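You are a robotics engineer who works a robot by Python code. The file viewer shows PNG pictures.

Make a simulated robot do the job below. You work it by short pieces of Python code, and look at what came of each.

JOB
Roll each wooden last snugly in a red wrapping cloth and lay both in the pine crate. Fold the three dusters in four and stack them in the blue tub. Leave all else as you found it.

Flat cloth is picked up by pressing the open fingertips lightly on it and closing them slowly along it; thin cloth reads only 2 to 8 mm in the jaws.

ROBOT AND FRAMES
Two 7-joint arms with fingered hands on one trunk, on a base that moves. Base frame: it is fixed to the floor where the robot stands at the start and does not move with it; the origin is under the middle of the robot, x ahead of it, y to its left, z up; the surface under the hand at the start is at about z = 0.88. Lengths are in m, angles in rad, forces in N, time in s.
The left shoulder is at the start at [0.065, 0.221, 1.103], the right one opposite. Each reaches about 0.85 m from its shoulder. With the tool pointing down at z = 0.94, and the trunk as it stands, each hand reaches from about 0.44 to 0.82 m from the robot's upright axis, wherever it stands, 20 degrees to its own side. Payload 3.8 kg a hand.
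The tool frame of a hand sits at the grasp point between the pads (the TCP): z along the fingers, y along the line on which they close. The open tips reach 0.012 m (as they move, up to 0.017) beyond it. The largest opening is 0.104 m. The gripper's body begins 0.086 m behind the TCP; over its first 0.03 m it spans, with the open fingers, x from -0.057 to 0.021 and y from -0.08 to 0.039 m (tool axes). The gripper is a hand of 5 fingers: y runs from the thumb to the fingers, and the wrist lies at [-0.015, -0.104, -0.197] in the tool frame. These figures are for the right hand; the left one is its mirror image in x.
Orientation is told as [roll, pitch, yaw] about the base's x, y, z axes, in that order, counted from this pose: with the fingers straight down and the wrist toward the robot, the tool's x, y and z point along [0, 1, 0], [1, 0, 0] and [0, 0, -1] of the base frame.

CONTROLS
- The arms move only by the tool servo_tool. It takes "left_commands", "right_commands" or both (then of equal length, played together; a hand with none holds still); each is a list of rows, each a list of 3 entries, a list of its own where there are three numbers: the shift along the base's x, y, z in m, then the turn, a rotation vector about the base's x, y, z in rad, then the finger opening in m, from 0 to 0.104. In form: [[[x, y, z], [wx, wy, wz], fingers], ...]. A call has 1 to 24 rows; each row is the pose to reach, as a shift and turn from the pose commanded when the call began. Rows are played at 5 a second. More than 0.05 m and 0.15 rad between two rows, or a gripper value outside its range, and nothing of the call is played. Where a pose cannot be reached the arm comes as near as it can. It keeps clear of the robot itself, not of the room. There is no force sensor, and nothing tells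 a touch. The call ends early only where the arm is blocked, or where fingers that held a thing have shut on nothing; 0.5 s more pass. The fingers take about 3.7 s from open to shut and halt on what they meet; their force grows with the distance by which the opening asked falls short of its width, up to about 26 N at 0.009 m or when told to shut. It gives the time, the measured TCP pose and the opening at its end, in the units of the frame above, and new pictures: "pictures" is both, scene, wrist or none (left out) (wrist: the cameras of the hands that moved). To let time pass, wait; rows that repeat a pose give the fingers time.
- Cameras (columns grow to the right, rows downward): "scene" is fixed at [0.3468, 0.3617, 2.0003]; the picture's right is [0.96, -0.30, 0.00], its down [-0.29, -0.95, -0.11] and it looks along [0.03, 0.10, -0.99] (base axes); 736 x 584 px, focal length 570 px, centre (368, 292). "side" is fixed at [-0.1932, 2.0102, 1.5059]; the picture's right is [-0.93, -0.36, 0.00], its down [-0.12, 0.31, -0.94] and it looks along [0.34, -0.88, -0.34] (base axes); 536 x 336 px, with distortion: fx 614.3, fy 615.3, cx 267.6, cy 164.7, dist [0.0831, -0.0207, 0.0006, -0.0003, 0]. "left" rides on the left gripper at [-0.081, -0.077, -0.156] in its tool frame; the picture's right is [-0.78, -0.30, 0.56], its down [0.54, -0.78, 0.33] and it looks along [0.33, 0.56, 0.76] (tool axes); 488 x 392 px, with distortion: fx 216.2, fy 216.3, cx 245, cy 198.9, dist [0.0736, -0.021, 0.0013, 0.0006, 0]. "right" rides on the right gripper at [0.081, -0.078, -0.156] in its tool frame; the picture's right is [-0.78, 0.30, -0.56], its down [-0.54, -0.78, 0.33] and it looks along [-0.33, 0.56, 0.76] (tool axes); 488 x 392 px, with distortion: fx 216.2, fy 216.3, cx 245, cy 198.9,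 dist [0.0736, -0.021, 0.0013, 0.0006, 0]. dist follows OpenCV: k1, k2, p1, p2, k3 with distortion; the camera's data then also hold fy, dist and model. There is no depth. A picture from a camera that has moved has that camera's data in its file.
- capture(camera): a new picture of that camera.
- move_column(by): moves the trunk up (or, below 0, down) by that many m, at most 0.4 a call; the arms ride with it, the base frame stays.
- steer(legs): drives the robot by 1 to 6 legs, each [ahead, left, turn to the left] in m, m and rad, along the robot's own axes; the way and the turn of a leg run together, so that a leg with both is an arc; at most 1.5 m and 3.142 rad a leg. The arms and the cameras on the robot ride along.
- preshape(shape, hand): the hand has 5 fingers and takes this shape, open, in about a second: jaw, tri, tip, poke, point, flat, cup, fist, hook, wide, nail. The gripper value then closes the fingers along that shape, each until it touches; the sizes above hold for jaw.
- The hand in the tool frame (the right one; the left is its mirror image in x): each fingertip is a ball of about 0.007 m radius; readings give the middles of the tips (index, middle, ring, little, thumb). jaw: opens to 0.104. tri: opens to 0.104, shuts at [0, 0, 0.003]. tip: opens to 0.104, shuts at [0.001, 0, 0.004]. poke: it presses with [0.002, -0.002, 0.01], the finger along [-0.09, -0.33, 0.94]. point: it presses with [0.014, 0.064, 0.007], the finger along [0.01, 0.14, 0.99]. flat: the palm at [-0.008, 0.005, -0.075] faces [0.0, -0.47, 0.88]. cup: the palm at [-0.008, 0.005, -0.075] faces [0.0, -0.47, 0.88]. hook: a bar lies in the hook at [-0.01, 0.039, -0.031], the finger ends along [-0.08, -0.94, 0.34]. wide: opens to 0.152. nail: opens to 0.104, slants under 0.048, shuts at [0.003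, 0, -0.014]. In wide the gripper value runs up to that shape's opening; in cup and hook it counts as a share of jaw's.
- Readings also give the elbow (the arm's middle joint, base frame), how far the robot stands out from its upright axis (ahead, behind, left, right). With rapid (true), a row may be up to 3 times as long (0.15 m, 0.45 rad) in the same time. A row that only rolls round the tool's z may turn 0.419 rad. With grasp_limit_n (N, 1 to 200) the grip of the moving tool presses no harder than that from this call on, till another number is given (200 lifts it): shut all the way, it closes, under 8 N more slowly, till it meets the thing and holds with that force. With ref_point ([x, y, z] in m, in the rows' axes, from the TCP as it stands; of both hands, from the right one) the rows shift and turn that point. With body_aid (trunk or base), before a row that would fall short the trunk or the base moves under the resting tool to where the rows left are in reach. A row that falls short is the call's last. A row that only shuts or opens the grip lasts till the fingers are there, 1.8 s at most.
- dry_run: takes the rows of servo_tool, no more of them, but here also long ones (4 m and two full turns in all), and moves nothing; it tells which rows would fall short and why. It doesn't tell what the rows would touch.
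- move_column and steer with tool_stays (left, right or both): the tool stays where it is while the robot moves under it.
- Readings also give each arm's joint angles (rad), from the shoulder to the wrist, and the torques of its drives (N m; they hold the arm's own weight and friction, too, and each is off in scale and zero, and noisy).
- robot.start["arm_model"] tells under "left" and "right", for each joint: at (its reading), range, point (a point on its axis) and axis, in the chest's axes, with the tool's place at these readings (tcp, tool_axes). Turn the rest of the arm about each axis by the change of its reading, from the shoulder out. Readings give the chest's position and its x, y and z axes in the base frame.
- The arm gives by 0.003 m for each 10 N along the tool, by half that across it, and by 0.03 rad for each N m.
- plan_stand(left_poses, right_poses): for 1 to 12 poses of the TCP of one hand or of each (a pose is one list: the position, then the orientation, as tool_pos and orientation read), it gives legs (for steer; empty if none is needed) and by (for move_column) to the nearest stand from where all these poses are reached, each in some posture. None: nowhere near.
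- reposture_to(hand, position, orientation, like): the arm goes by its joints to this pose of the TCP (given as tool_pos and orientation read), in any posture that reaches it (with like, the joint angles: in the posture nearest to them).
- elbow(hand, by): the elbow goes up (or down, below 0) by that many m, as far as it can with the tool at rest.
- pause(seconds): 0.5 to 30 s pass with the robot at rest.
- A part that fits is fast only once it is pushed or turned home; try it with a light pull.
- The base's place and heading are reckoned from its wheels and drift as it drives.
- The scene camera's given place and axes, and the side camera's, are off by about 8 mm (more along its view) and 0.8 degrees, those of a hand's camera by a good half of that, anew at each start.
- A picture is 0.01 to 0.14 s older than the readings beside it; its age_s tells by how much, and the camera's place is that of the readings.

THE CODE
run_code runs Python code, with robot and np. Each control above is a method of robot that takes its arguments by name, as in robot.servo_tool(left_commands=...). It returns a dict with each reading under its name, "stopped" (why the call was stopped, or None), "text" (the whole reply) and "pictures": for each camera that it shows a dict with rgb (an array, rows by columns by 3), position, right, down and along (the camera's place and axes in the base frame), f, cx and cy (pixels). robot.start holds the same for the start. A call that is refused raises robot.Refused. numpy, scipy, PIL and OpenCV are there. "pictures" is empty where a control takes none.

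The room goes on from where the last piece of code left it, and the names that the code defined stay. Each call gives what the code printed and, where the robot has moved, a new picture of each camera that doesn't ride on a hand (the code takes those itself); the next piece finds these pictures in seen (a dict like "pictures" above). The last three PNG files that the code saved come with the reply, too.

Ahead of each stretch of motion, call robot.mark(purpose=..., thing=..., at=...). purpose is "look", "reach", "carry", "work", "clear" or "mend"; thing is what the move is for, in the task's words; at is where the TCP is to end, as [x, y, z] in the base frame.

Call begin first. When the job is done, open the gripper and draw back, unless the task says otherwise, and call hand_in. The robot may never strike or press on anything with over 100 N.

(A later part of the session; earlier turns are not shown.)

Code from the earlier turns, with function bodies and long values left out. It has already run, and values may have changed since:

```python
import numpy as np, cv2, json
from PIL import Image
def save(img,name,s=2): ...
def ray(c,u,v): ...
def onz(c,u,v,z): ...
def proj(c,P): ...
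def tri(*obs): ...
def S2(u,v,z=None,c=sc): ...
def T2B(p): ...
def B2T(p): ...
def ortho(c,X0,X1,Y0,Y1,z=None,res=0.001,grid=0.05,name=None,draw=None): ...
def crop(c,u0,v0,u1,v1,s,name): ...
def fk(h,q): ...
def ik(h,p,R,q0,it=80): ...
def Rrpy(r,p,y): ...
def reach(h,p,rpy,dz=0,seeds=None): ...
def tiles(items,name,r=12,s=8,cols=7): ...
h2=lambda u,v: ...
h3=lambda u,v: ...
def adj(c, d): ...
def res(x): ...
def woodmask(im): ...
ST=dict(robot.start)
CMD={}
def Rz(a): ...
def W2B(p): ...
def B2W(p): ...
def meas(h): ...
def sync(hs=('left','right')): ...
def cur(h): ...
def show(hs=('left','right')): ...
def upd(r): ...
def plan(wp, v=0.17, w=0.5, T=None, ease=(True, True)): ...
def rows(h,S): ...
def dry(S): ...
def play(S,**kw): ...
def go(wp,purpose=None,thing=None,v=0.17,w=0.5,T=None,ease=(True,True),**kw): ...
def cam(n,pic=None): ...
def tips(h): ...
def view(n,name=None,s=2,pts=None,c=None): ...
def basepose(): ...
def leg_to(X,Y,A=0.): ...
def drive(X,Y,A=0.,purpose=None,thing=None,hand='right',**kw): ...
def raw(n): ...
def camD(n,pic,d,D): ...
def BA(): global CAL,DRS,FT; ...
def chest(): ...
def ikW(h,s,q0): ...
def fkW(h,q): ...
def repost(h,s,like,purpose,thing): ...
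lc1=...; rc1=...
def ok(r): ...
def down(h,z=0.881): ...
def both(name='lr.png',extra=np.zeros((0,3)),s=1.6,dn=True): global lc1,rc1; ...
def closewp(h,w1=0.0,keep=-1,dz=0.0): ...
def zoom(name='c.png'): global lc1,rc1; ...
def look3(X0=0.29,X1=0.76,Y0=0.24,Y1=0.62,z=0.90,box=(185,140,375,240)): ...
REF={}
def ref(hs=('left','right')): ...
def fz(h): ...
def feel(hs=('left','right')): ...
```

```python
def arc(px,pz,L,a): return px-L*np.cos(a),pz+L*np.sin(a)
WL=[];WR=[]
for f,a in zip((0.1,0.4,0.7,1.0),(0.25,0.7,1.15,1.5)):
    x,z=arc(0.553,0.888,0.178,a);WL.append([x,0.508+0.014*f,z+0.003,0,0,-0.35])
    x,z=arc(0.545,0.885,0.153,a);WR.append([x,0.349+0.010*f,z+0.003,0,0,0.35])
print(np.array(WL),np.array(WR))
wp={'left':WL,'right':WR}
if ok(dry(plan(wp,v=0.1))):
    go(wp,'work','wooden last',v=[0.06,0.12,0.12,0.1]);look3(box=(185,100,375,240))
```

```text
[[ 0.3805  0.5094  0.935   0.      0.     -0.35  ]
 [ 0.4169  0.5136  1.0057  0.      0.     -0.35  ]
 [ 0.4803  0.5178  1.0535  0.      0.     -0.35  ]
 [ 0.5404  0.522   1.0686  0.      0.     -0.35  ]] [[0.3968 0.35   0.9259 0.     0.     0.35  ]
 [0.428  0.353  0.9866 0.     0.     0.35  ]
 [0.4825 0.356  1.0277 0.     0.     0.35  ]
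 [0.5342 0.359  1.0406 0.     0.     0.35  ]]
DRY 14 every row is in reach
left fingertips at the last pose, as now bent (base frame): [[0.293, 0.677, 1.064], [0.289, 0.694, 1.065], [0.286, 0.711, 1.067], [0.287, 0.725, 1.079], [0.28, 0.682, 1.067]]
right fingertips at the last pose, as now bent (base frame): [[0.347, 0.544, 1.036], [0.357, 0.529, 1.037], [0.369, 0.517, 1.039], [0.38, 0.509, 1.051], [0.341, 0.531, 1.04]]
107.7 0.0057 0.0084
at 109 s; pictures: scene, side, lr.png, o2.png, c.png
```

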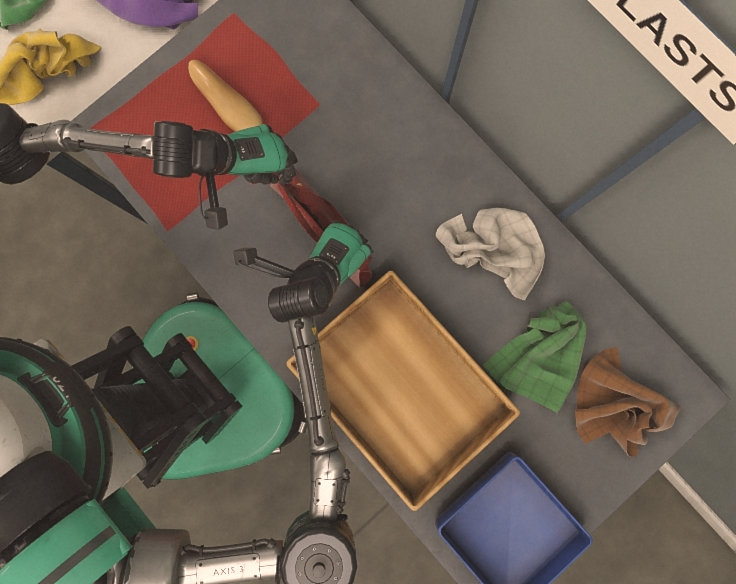

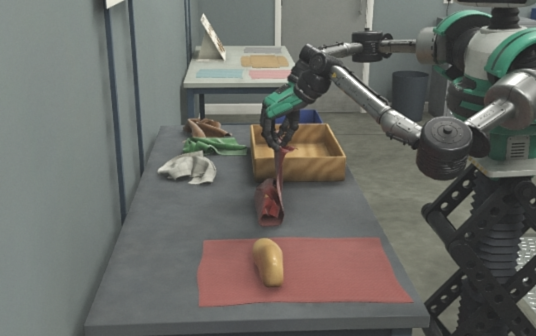

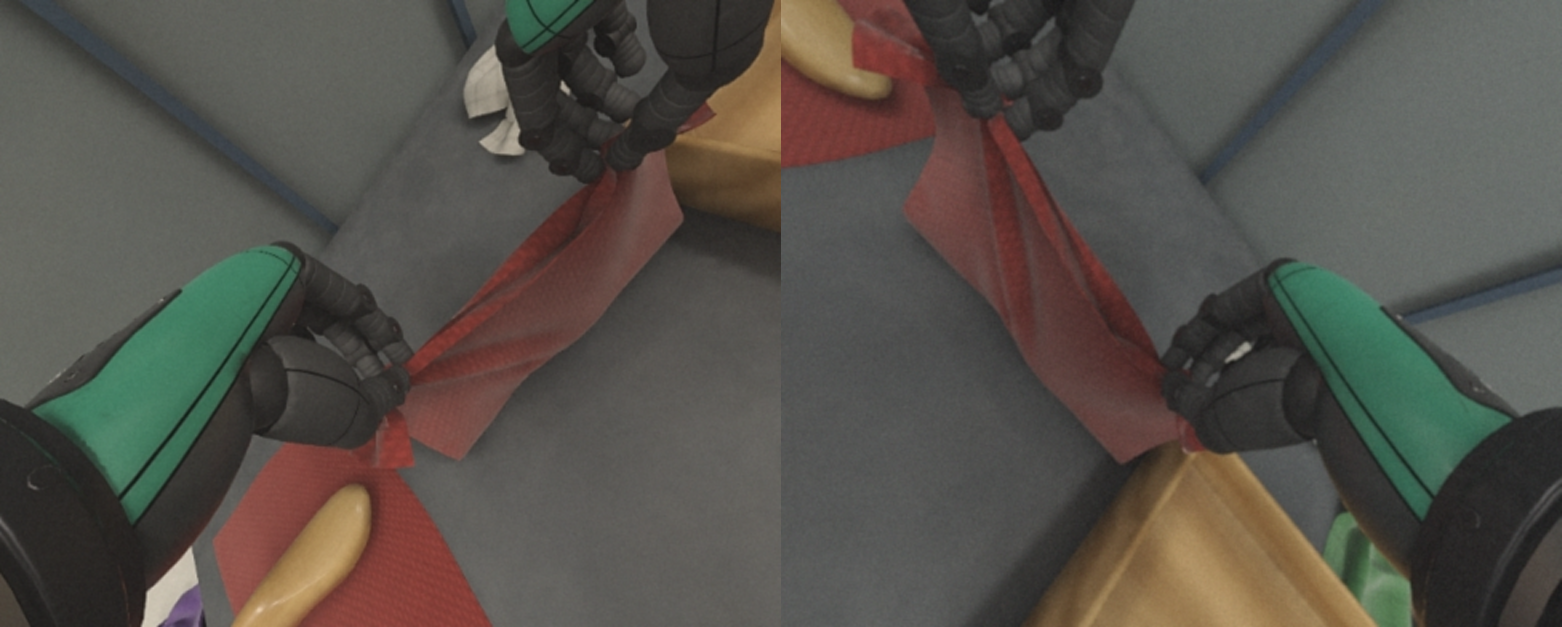

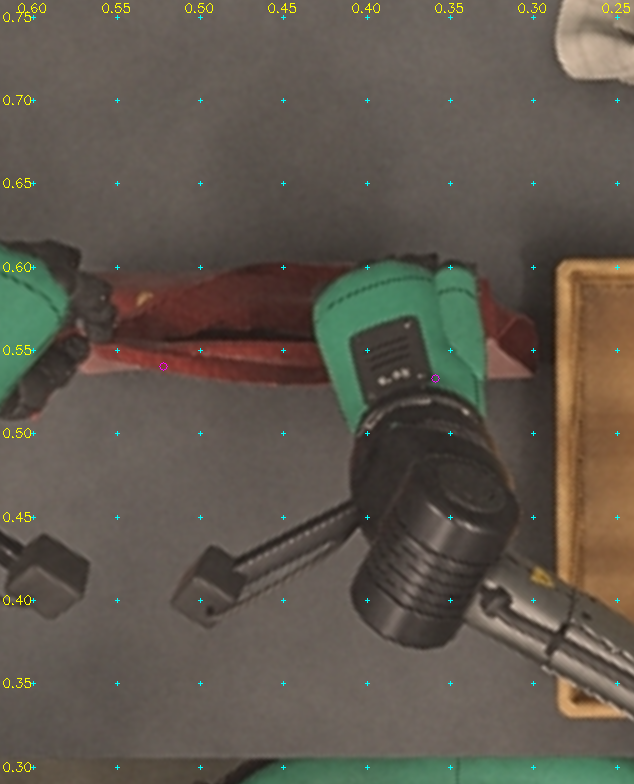

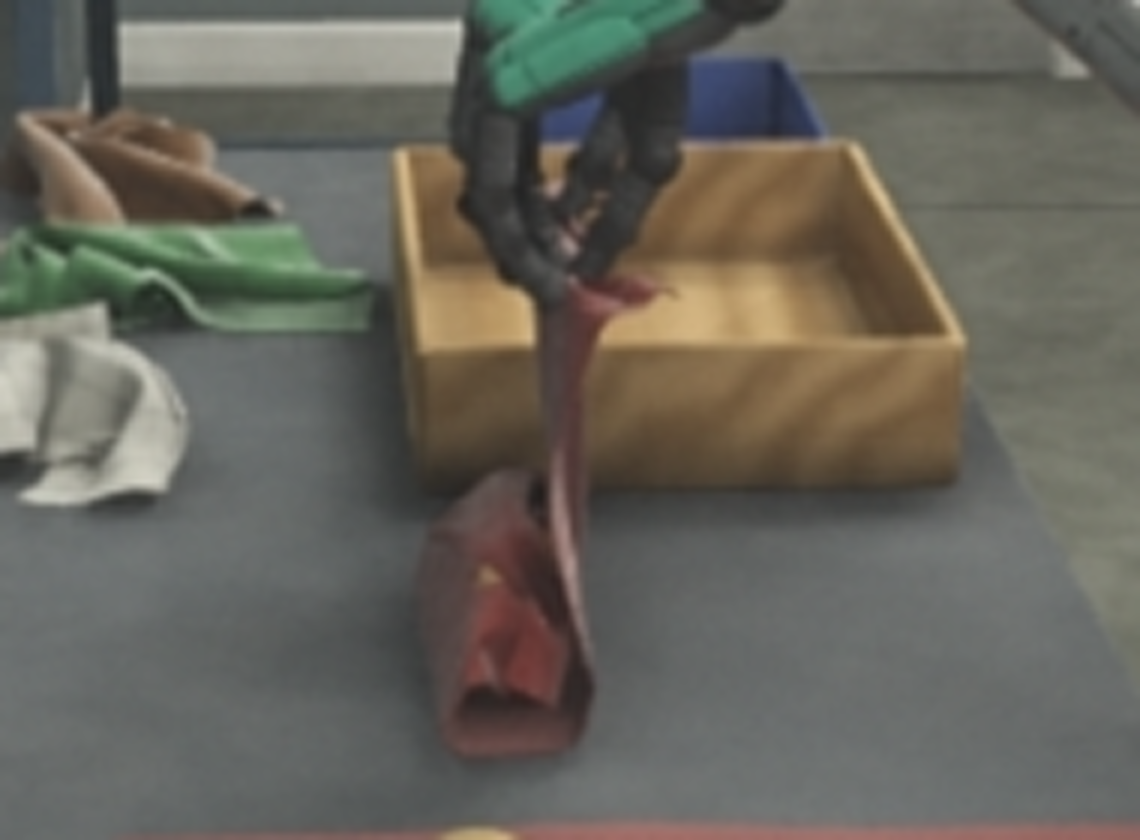

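```python
wp={'left':[[0.615,0.524,1.062],[0.665,0.526,1.025],[0.692,0.527,0.965],[0.69,0.527,0.908,0,0.05]],
    'right':[[0.603,0.36,1.034],[0.65,0.361,1.0],[0.677,0.361,0.948],[0.678,0.361,0.904,0,0.05]]}
if ok(dry(plan(wp,v=0.1))):
    go(wp,'work','wooden last',v=[0.11,0.12,0.11,0.07]);look3(box=(175,120,365,240))
```

```text
DRY 13 every row is in reach
left fingertips at the last pose, as now bent (base frame): [[0.427, 0.742, 0.902], [0.423, 0.76, 0.903], [0.419, 0.777, 0.906], [0.42, 0.791, 0.918], [0.415, 0.747, 0.907]]
right fingertips at the last pose, as now bent (base frame): [[0.477, 0.604, 0.898], [0.486, 0.589, 0.9], [0.497, 0.576, 0.902], [0.51, 0.568, 0.914], [0.471, 0.591, 0.903]]
111.8 0.0054 0.0076
at 112 s; pictures: scene, side, lr.png, o2.png, c.png
```

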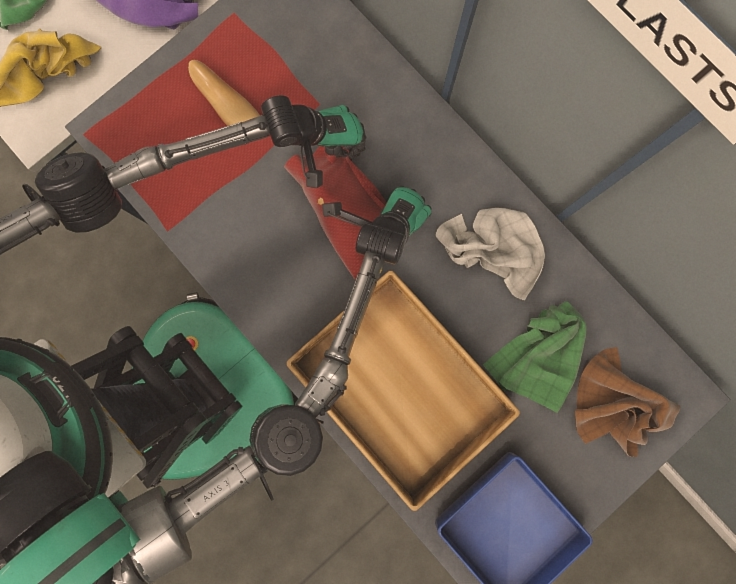

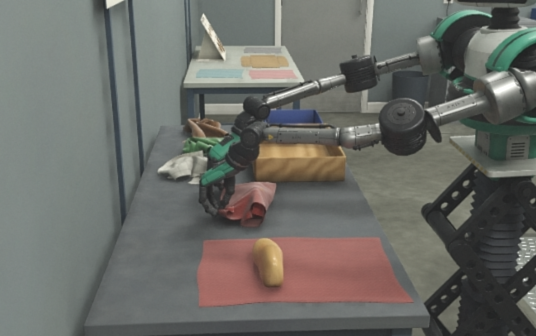

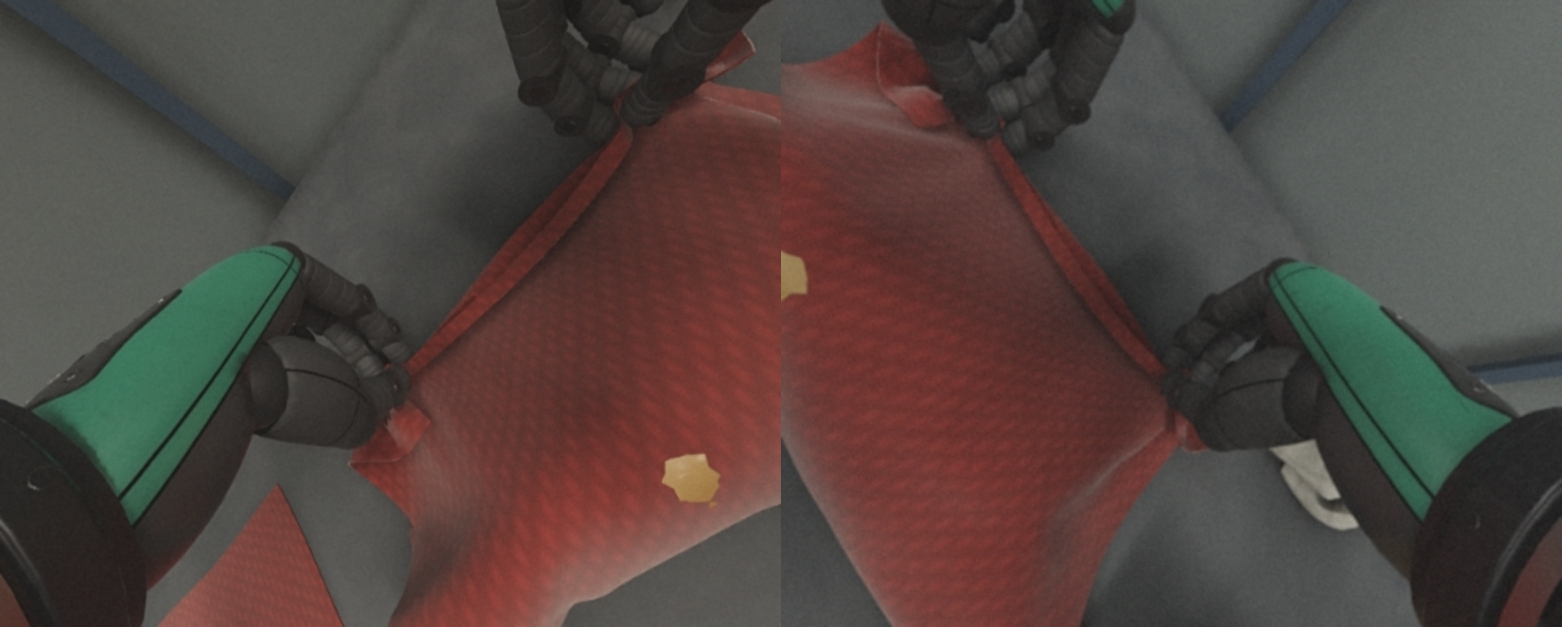

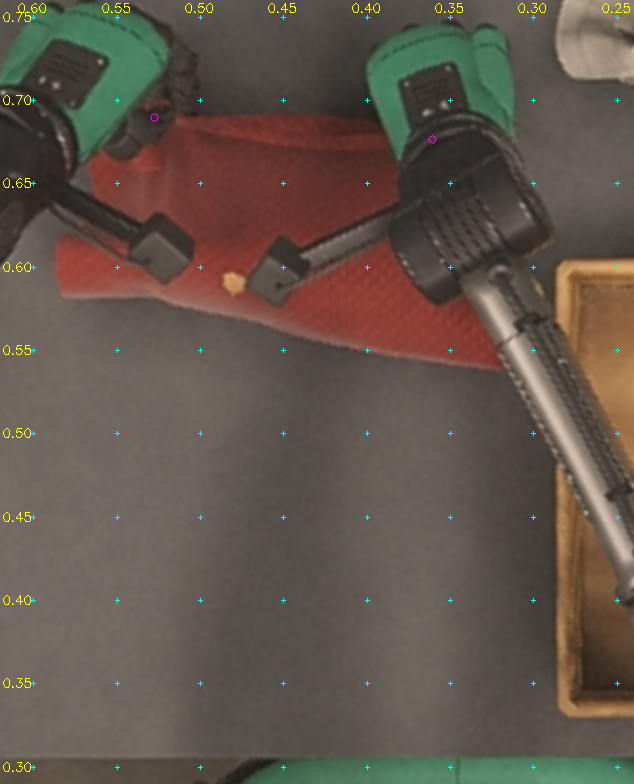

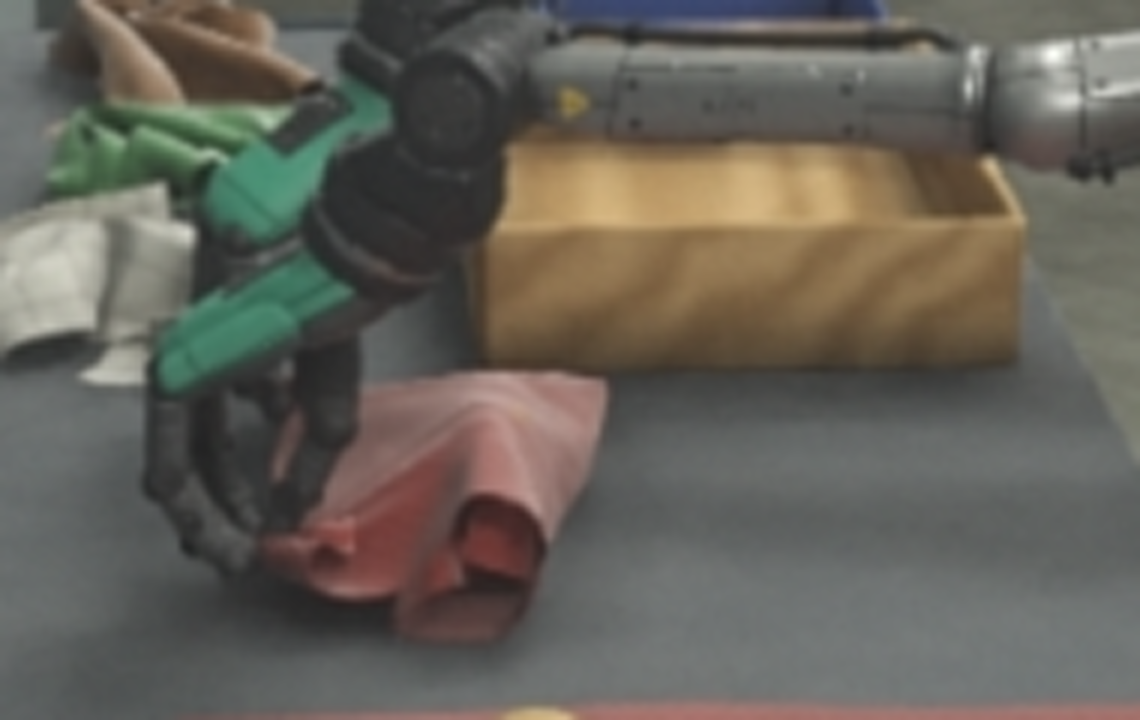

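```python
go({'left':[[0.694,0.528,0.903,None,None,None,0.018],[0.712,0.532,0.902,None,None,None,0.034],[0.715,0.56,0.95,0,0,-0.35,0.045],[0.66,0.66,1.02,0,0,-0.35,0.056]],
    'right':[[0.683,0.36,0.899,None,None,None,0.018],[0.70,0.358,0.898,None,None,None,0.034],[0.70,0.345,0.95,0,0,0.3,0.05],[0.64,0.32,1.01,0,0,0.15,0.075]]},'clear','red wrapping cloth',T=[0.8,0.6,0.6,1.0])
look3(X0=0.45,X1=0.8,box=(175,140,325,240))
```

```text
STOP None 0.18094084287643195 time: 114.3
left_tool_pos: [0.4236, 0.7539, 0.9009]
left_orientation: [0.001, 0.051, 0.07]
left_width: 0.0286
left_shape: jaw
left_fingertips: [[-0.0064, 0.021, 0.0037], [0.011, 0.0227, 0.0035], [0.0273, 0.0212, -0.0006], [0.0434, 0.0248, -0.0115], [0.0001, -0.0217, 0.0027]]
left_joint angles: [1.349, -0.106, -0.979, 0.093, 1.058, -0.771, -0.229]
left_joint torques: [21.03, -0.22, 1.24, 4.41, 0.2, 0.74, 0.06]
left_elbow: [0.0258, 0.6649, 1.191]
left hand out of reach, approached as far as the arm can: row 6 (row 6: the arm is stretched; short by 0.007 m and 0.0 rad)
right_tool_pos: [0.4894, 0.
114.3 0.0286 0.0292
at 115 s; pictures: scene, side, lr.png, o2.png, c.png
```

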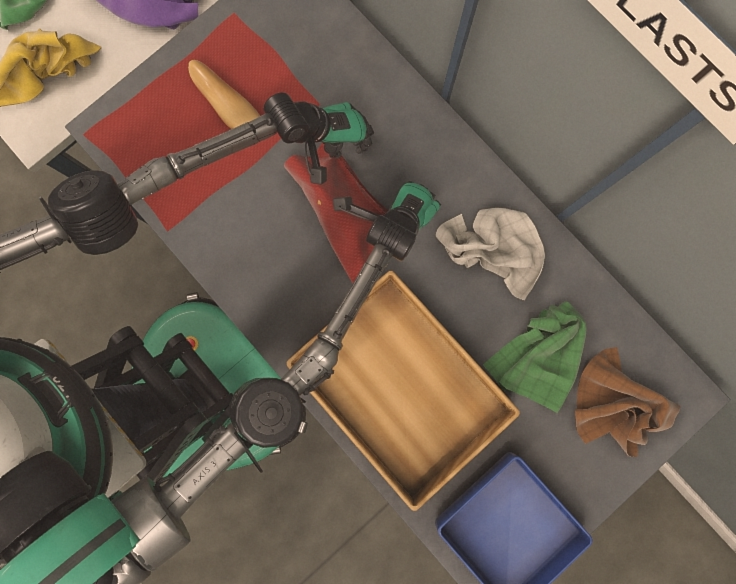

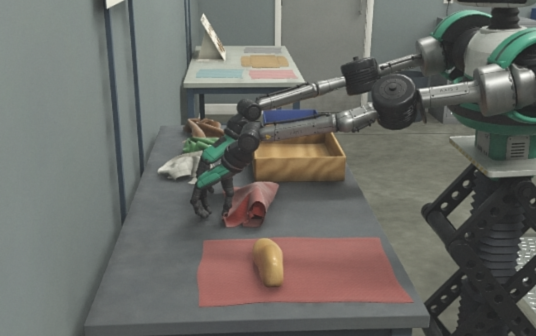

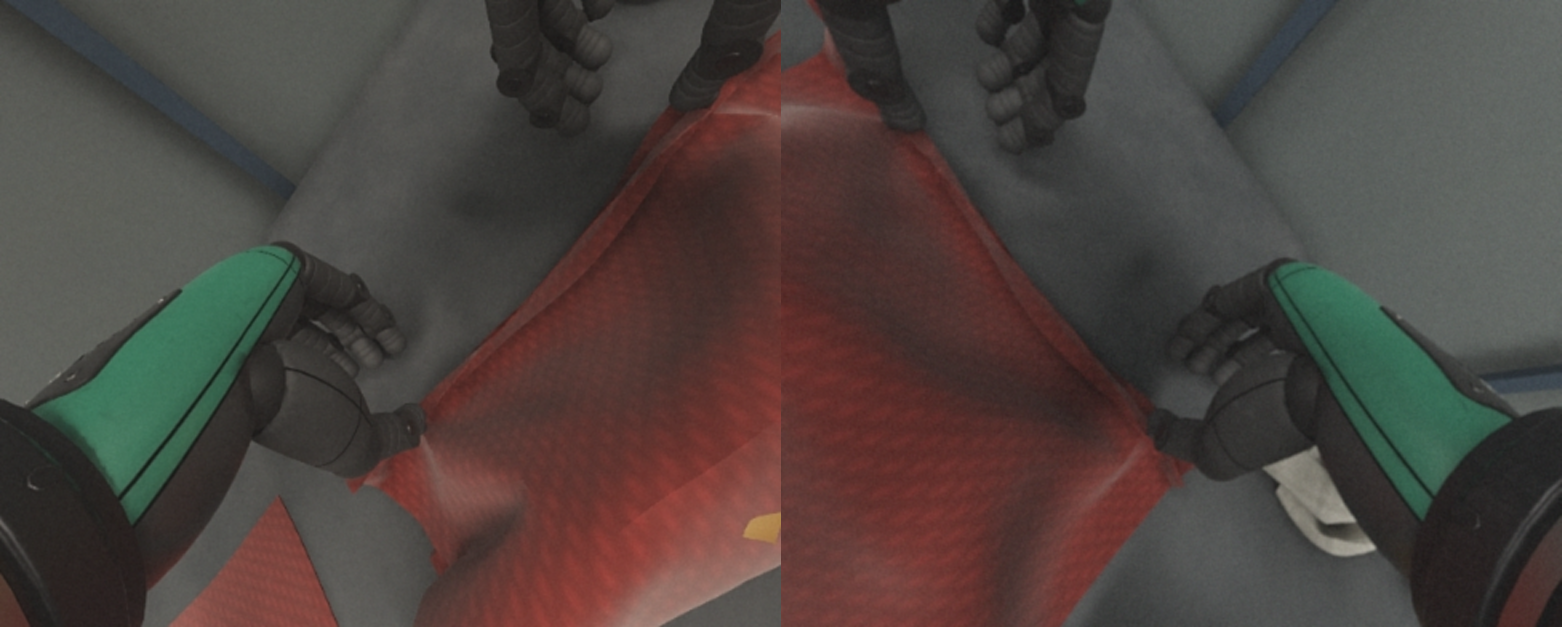

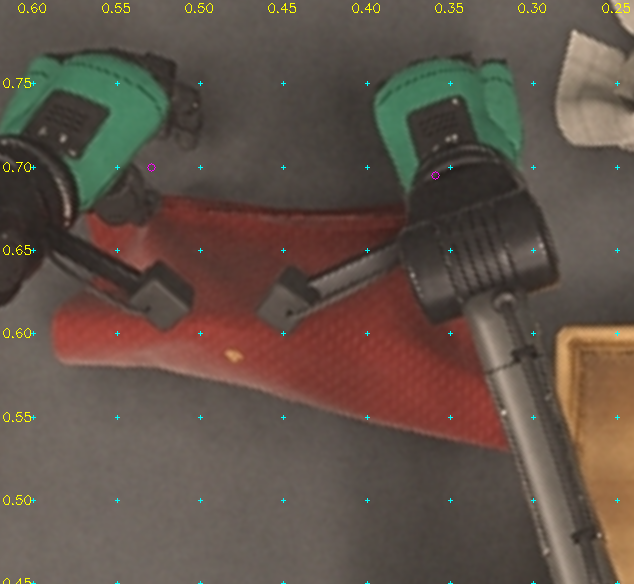

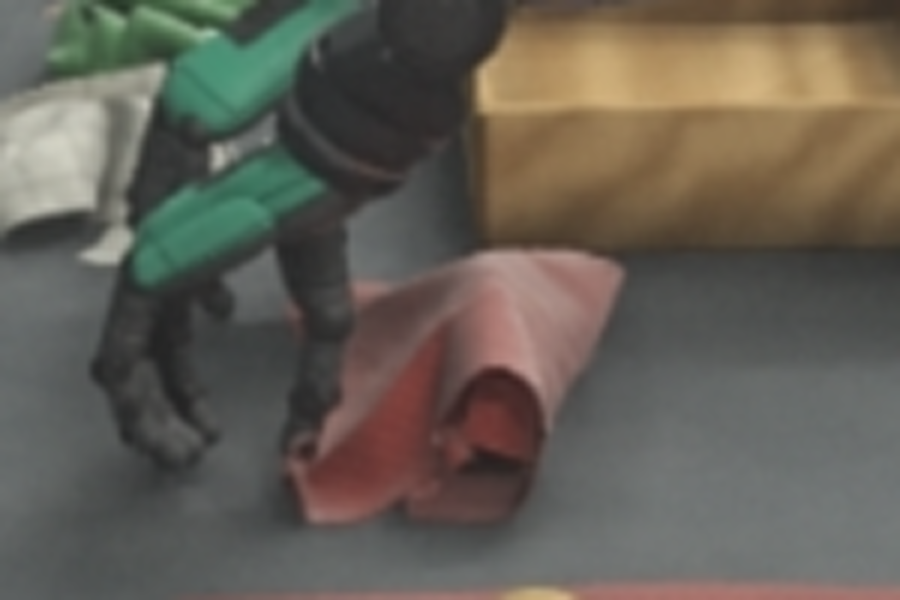

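```python
for h in('left','right'): CMD[h][2]=ST[h+'_width']
wp={'left':[[0.70,0.54,0.945,0,0,-0.35,0.04],[0.64,0.64,1.0,0,0,-0.35,0.05],[0.56,0.68,1.02,0,0,-0.35,0.056]],
    'right':[[0.70,0.355,0.945,0,0,0.3,0.045],[0.65,0.34,1.0,0,0,0.1,0.07],[0.60,0.335,1.01,0,0,-0.05,0.09]]}
if ok(dry(plan(wp))):
    go(wp,'clear','red wrapping cloth');look3(X0=0.45,X1=0.8,box=(175,140,325,240))
```

```text
DRY 11 every row is in reach
left fingertips at the last pose, as now bent (base frame): [[0.256, 0.83, 1.016], [0.256, 0.847, 1.016], [0.255, 0.864, 1.02], [0.255, 0.879, 1.032], [0.213, 0.833, 1.017]]
right fingertips at the last pose, as now bent (base frame): [[0.431, 0.549, 1.006], [0.437, 0.533, 1.006], [0.443, 0.517, 1.01], [0.45, 0.504, 1.022], [0.392, 0.528, 1.007]]
117.3 0.0548 0.0902
at 117 s; pictures: scene, side, lr.png, o2.png, c.png
```

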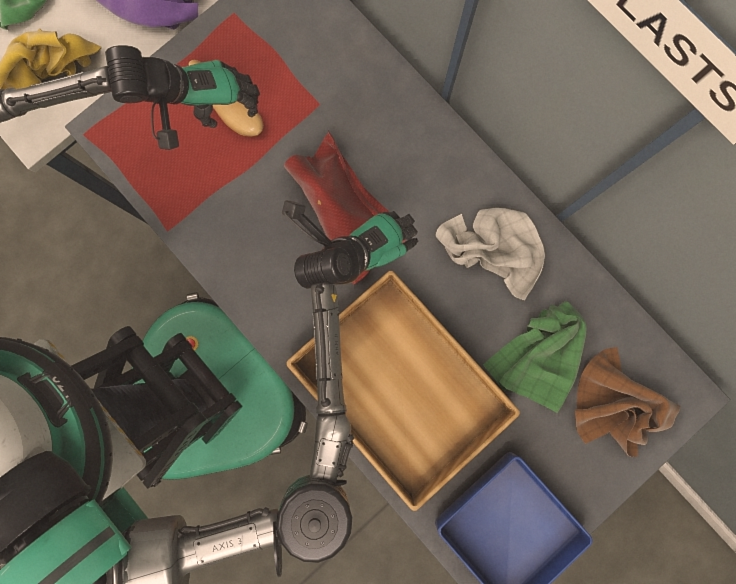

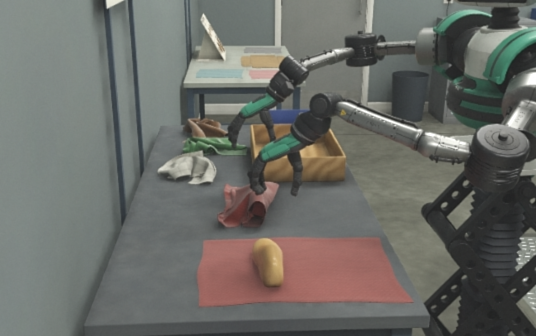

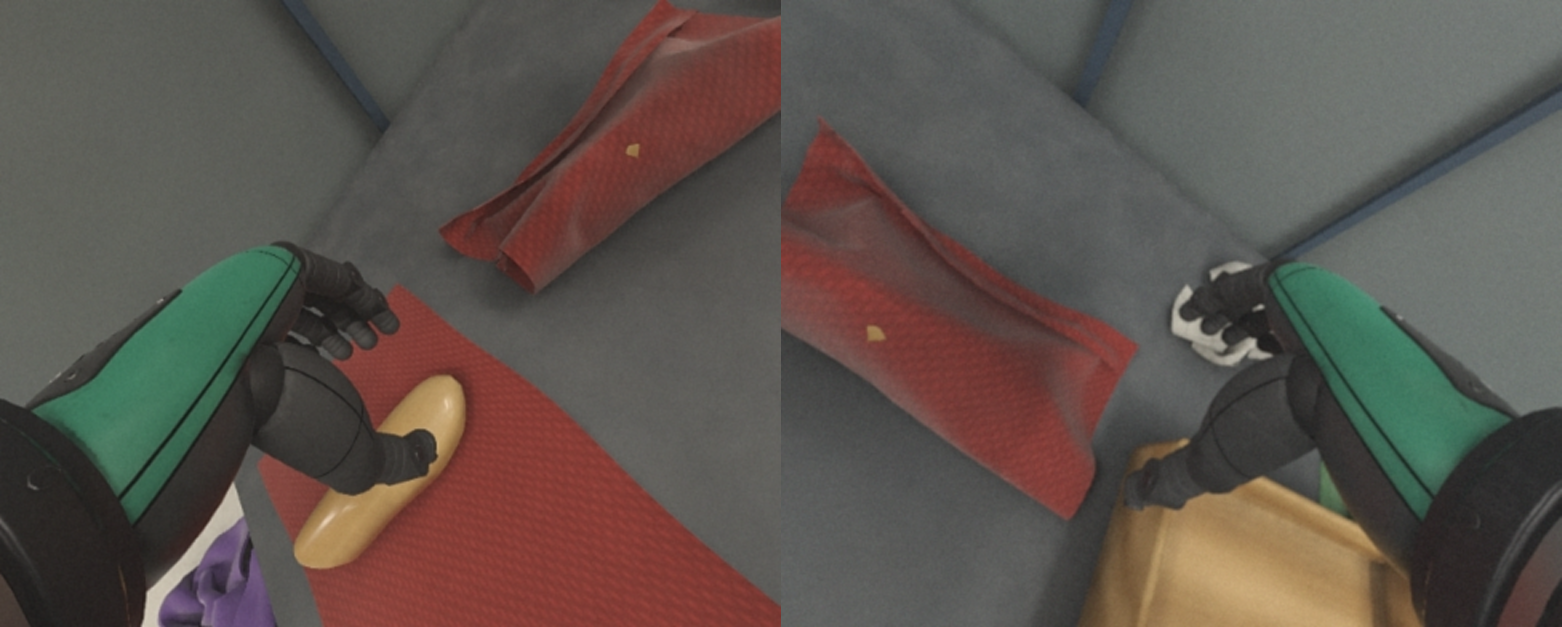

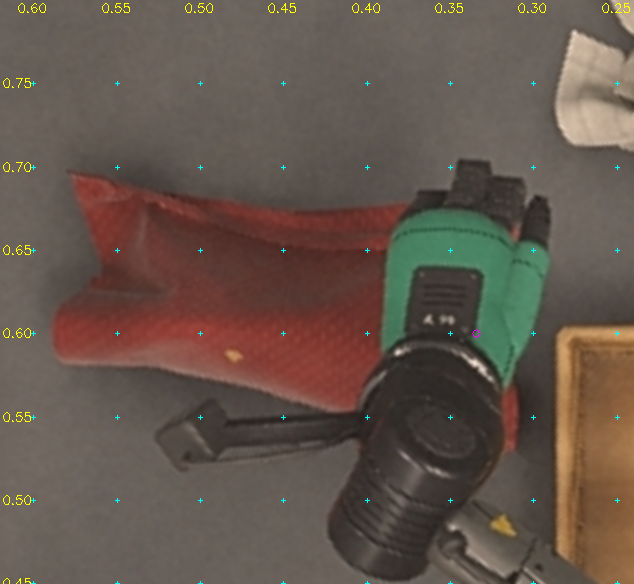

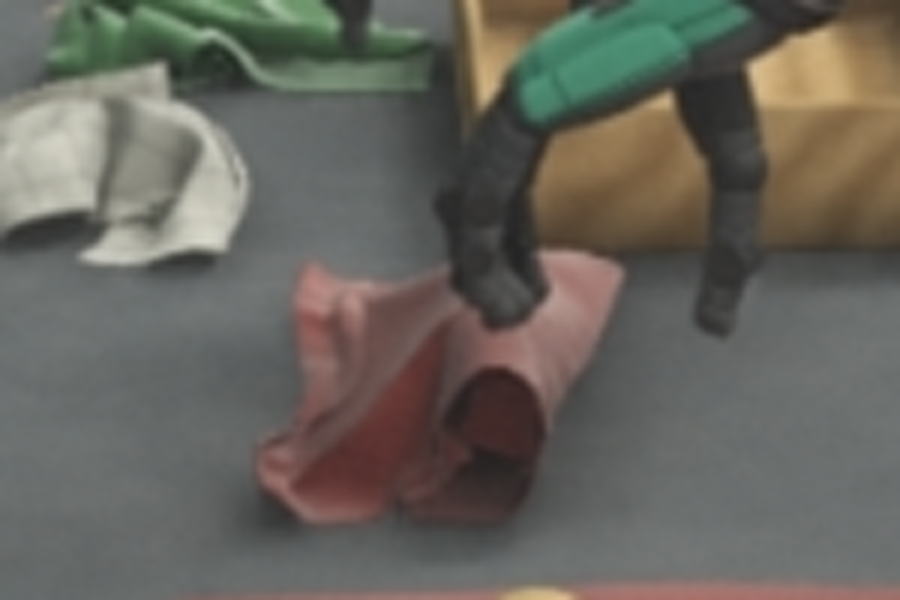

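```python
sc1=cam('scene');sd1=cam('side')
def blob(c,box):
    u0,v0,u1,v1=box;im=np.asarray(c['rgb'])[v0:v1,u0:u1].astype(float);m=(im[...,1]/(im[...,0]+1)>0.62)&(im[...,0]>110)&(im[...,2]/(im[...,0]+1)<0.55)
    v,u=np.nonzero(m);return u.mean()+u0,v.mean()+v0,m.sum()
a=blob(lc1,(385,85,405,103));b=blob(rc1,(48,198,70,218));c=blob(sc1,(312,194,328,208));print(a,b,c)
p,e=tri((lc1,*a[:2]),(rc1,*b[:2]),(sc1,*c[:2]));print(B2T(p),e)
def L16(u,v): return (u+.5)/1.6-.5,(v+.5)/1.6-.5
def R16(u,v): return (u-781+.5)/1.6-.5,(v+.5)/1.6-.5
print('near right corner',B2T(onz(rc1,*R16(1068,519),0.885)))
for z in(0.885,0.91): Image.fromarray(np.hstack([ortho(c,0.5,0.74,0.26,0.62,z=z,res=.0005) for c in(lc1,rc1)])).save('o%d.png'%(z*1000))
crop(sd1,215,175,285,235,14,'c.png')
```

```text
(np.float64(395.1929824561403), np.float64(93.33333333333333), np.int64(57)) (np.float64(58.3125), np.float64(207.98958333333334), np.int64(96)) (np.float64(318.4166666666667), np.float64(201.83333333333334), np.int64(12))
[0.584 0.473 0.932] [np.float64(0.002003249360025399), np.float64(0.0008251454955589342), np.float64(0.0012433467865963265)]
near right corner [0.53   0.3166 0.885 ]
at 117 s; pictures: o885.png, o910.png, c.png
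```

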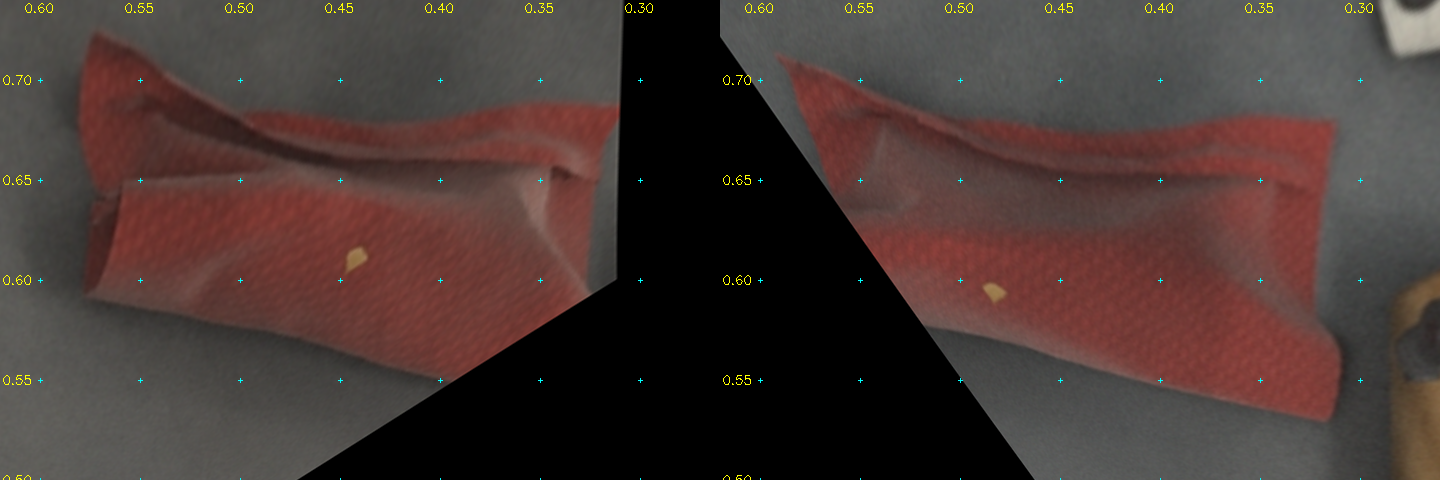

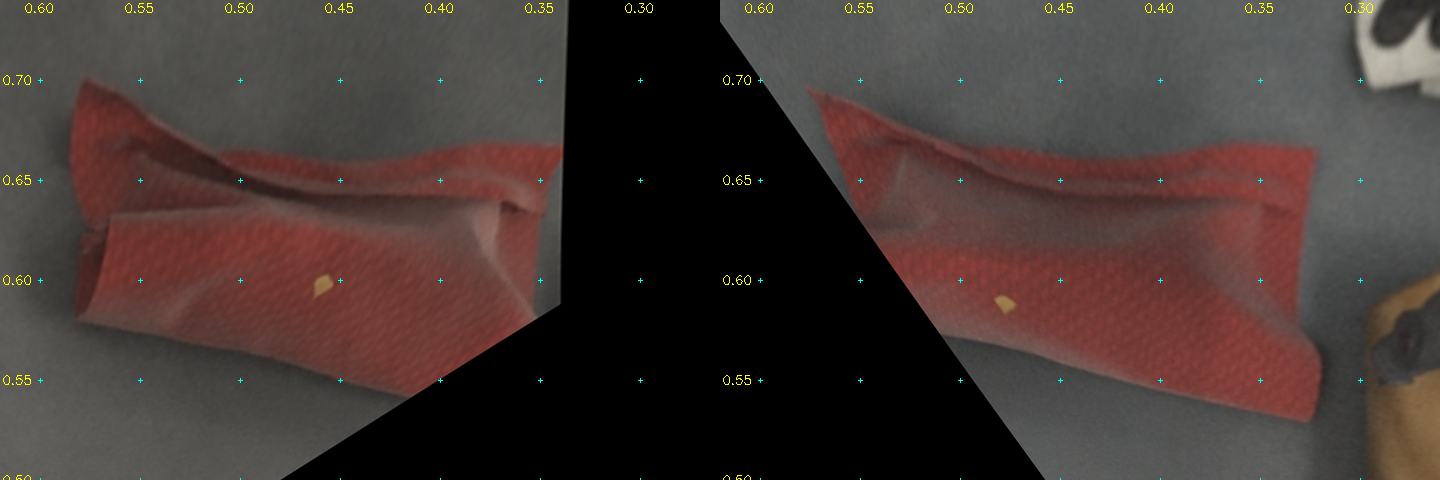

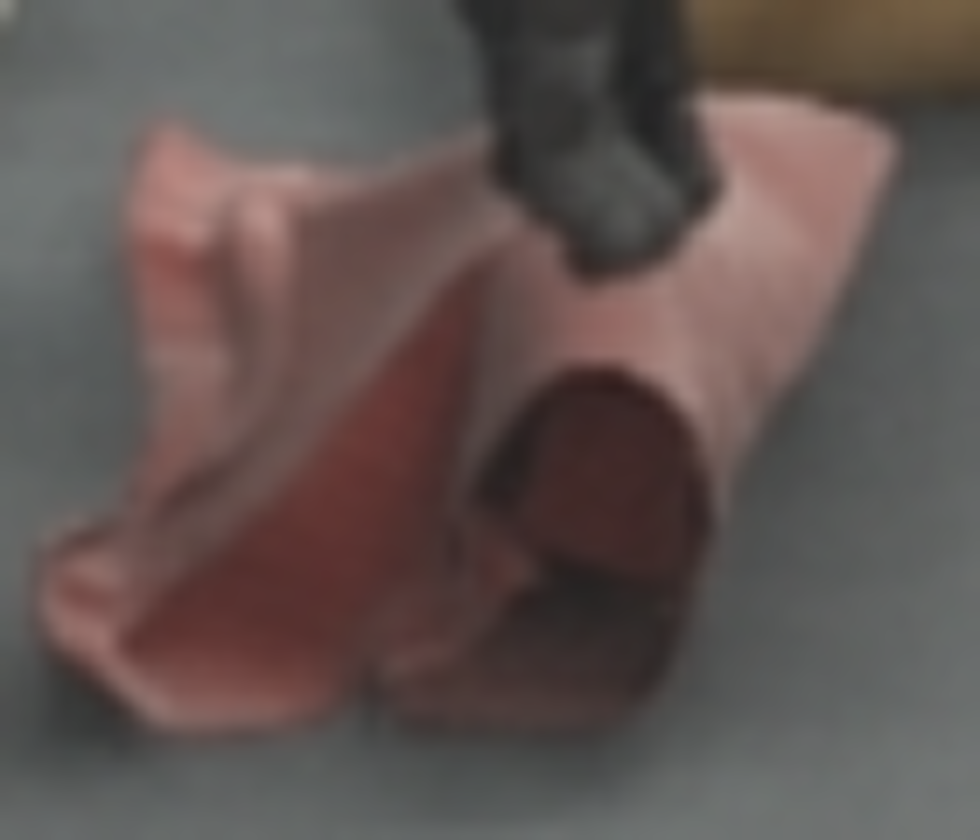

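```python
wp={'right':[[0.595,0.42,0.995,0,0,-0.14,0.094],[0.594,0.452,0.95,0,0,-0.18,0.094],[0.594,0.454,0.901,0,0,-0.18,0.094]]}
if ok(dry(plan(wp))):
    ref();go(wp,'reach','wrapped last',v=[0.15,0.12,0.07]);feel(['right']);view('right','r0.png')
    go({'right':[[None]*6+[0.03]]},T=[0.2],grasp_limit_n=20);feel(['right']);print(ST['right_fingertips']);both(dn=False);crop(cam('side'),205,165,295,235,10,'c.png')
```

```text
DRY 6 every row is in reach
right fingertips at the last pose, as now bent (base frame): [[0.407, 0.66, 0.897], [0.411, 0.643, 0.897], [0.416, 0.628, 0.9], [0.418, 0.613, 0.917], [0.307, 0.629, 0.898]]
right z 0.9013 err mm [-0.5 -0.3  0.3 -5.   2.   1.2] w 0.0937 Fz 1.8 tipz [0.8974 0.8978 0.8983] y [ 0.0538  0.0538 -0.0551]
right z 0.9008 err mm [-0.1 -0.4 -0.2 -5.   2.   1.2] w 0.0502 Fz 0.7 tipz [0.8972 0.8963 0.8978] y [ 0.0298  0.0321 -0.0386]
[[0.0064, 0.0298, 0.0035], [-0.011, 0.0321, 0.0045], [-0.0275, 0.0326, -0.0003], [-0.0432, 0.0283, -0.0117], [0.0024, -0.0386, 0.0031]]
at 121 s; pictures: scene, side, r0.png, lr.png, c.png
```

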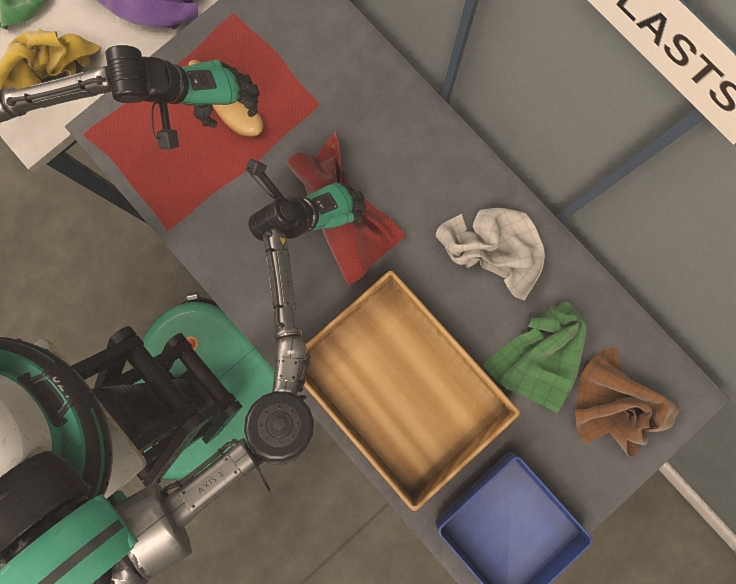

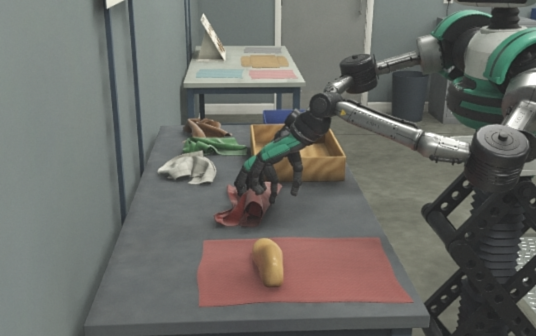

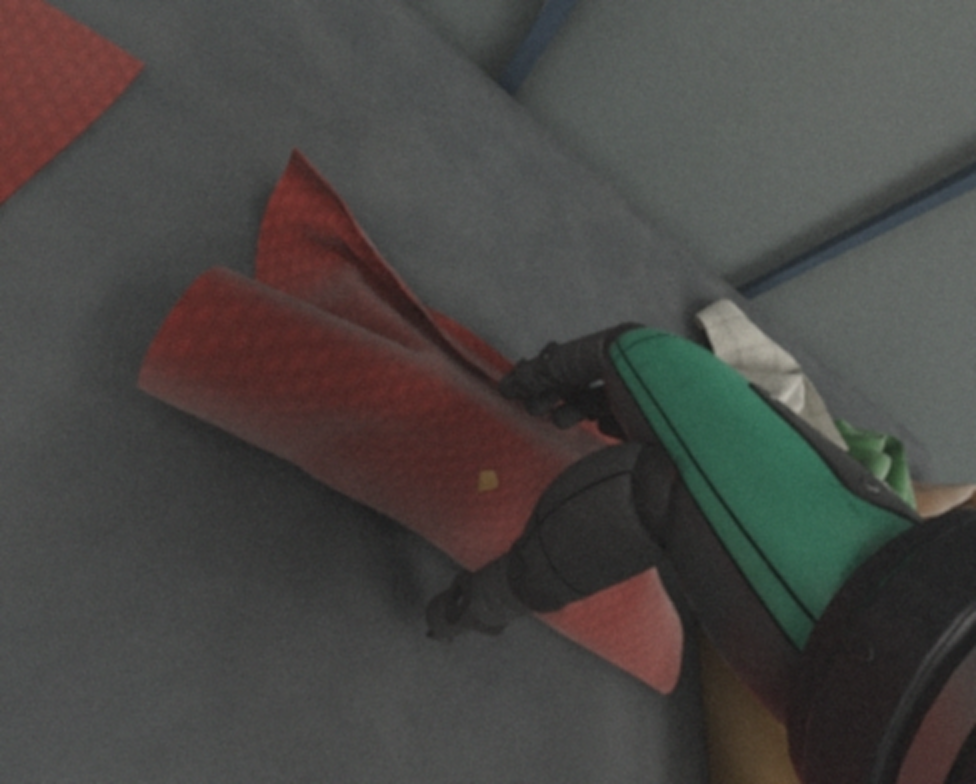

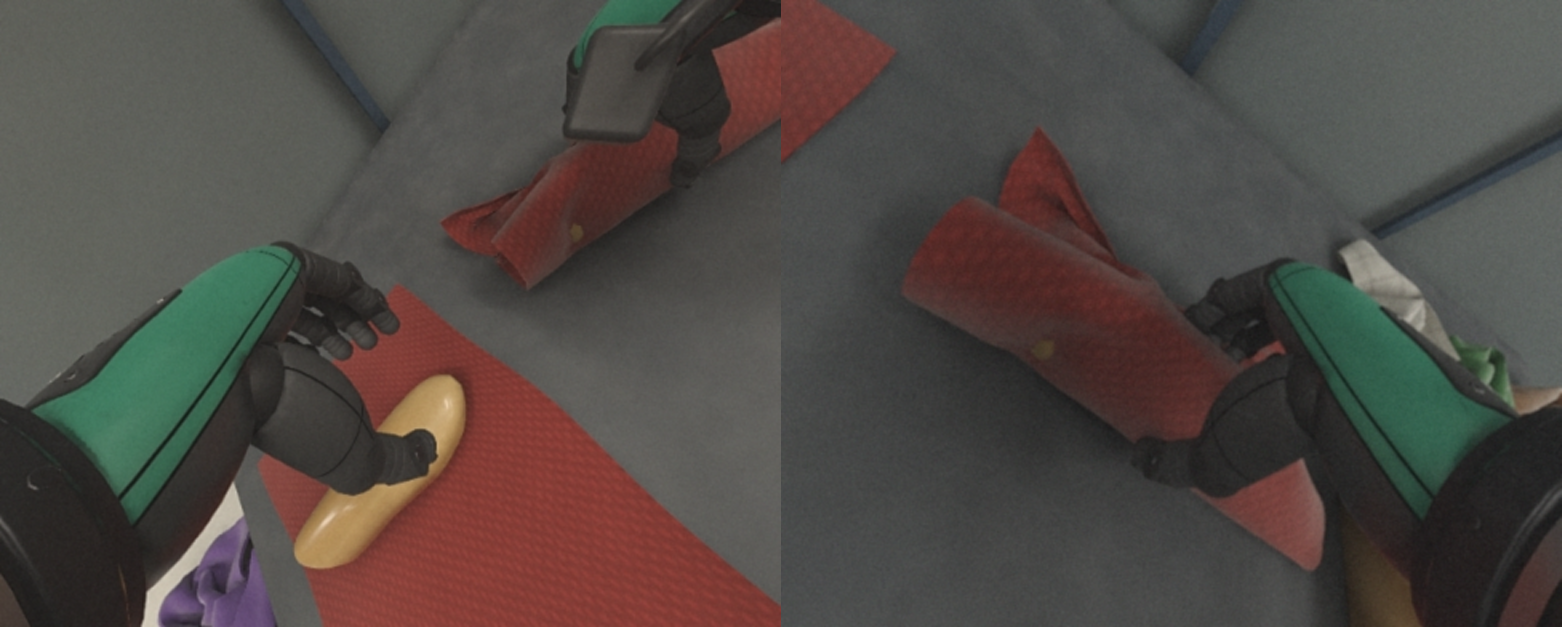

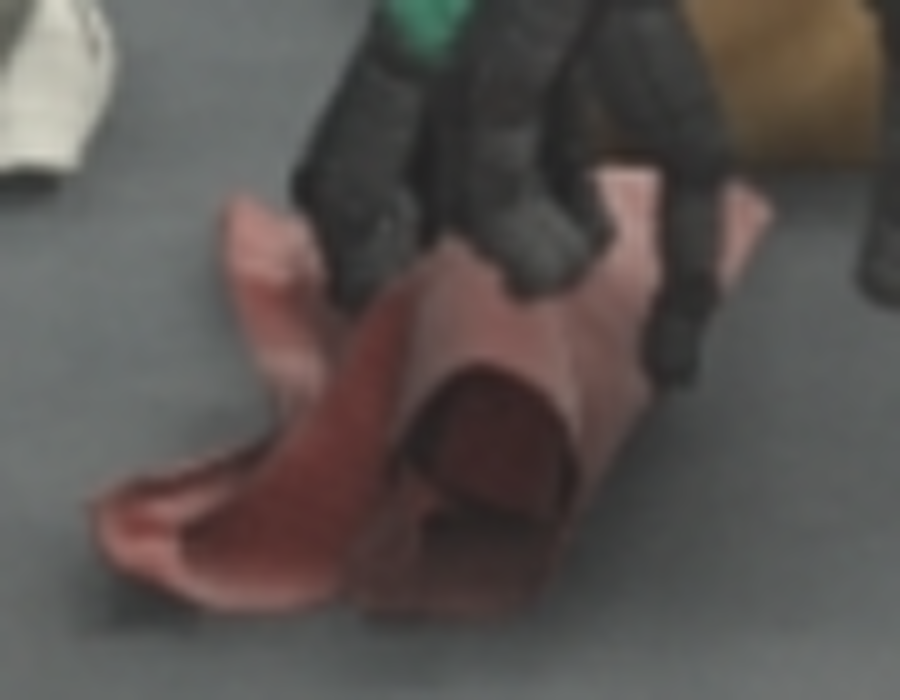

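```python
go({'right':[[0.594,0.453,0.93],[0.585,0.44,1.0,0,0,-0.12],[0.56,0.40,1.06,0,0,-0.05]]},'carry','wrapped last',v=[0.05,0.1,0.12])
feel(['right']);print(ST['right_fingertips']);look3(X0=0.42,X1=0.72,Y0=0.2,Y1=0.6,z=1.05,box=(205,110,335,230))
```

```text
right z 1.0598 err mm [ 0.4  0.1 -0.2 -4.  -2.  -6.8] w 0.0475 Fz -2.2 tipz [1.0564 1.0554 1.0563] y [ 0.0308  0.0321 -0.0371]
[[0.0047, 0.0308, 0.0034], [-0.011, 0.0321, 0.0045], [-0.028, 0.0325, -0.0001], [-0.0428, 0.0259, -0.0117], [0.0022, -0.0371, 0.0034]]
123.9 0.0548 0.0475
at 124 s; pictures: scene, side, lr.png, o2.png, c.png
```

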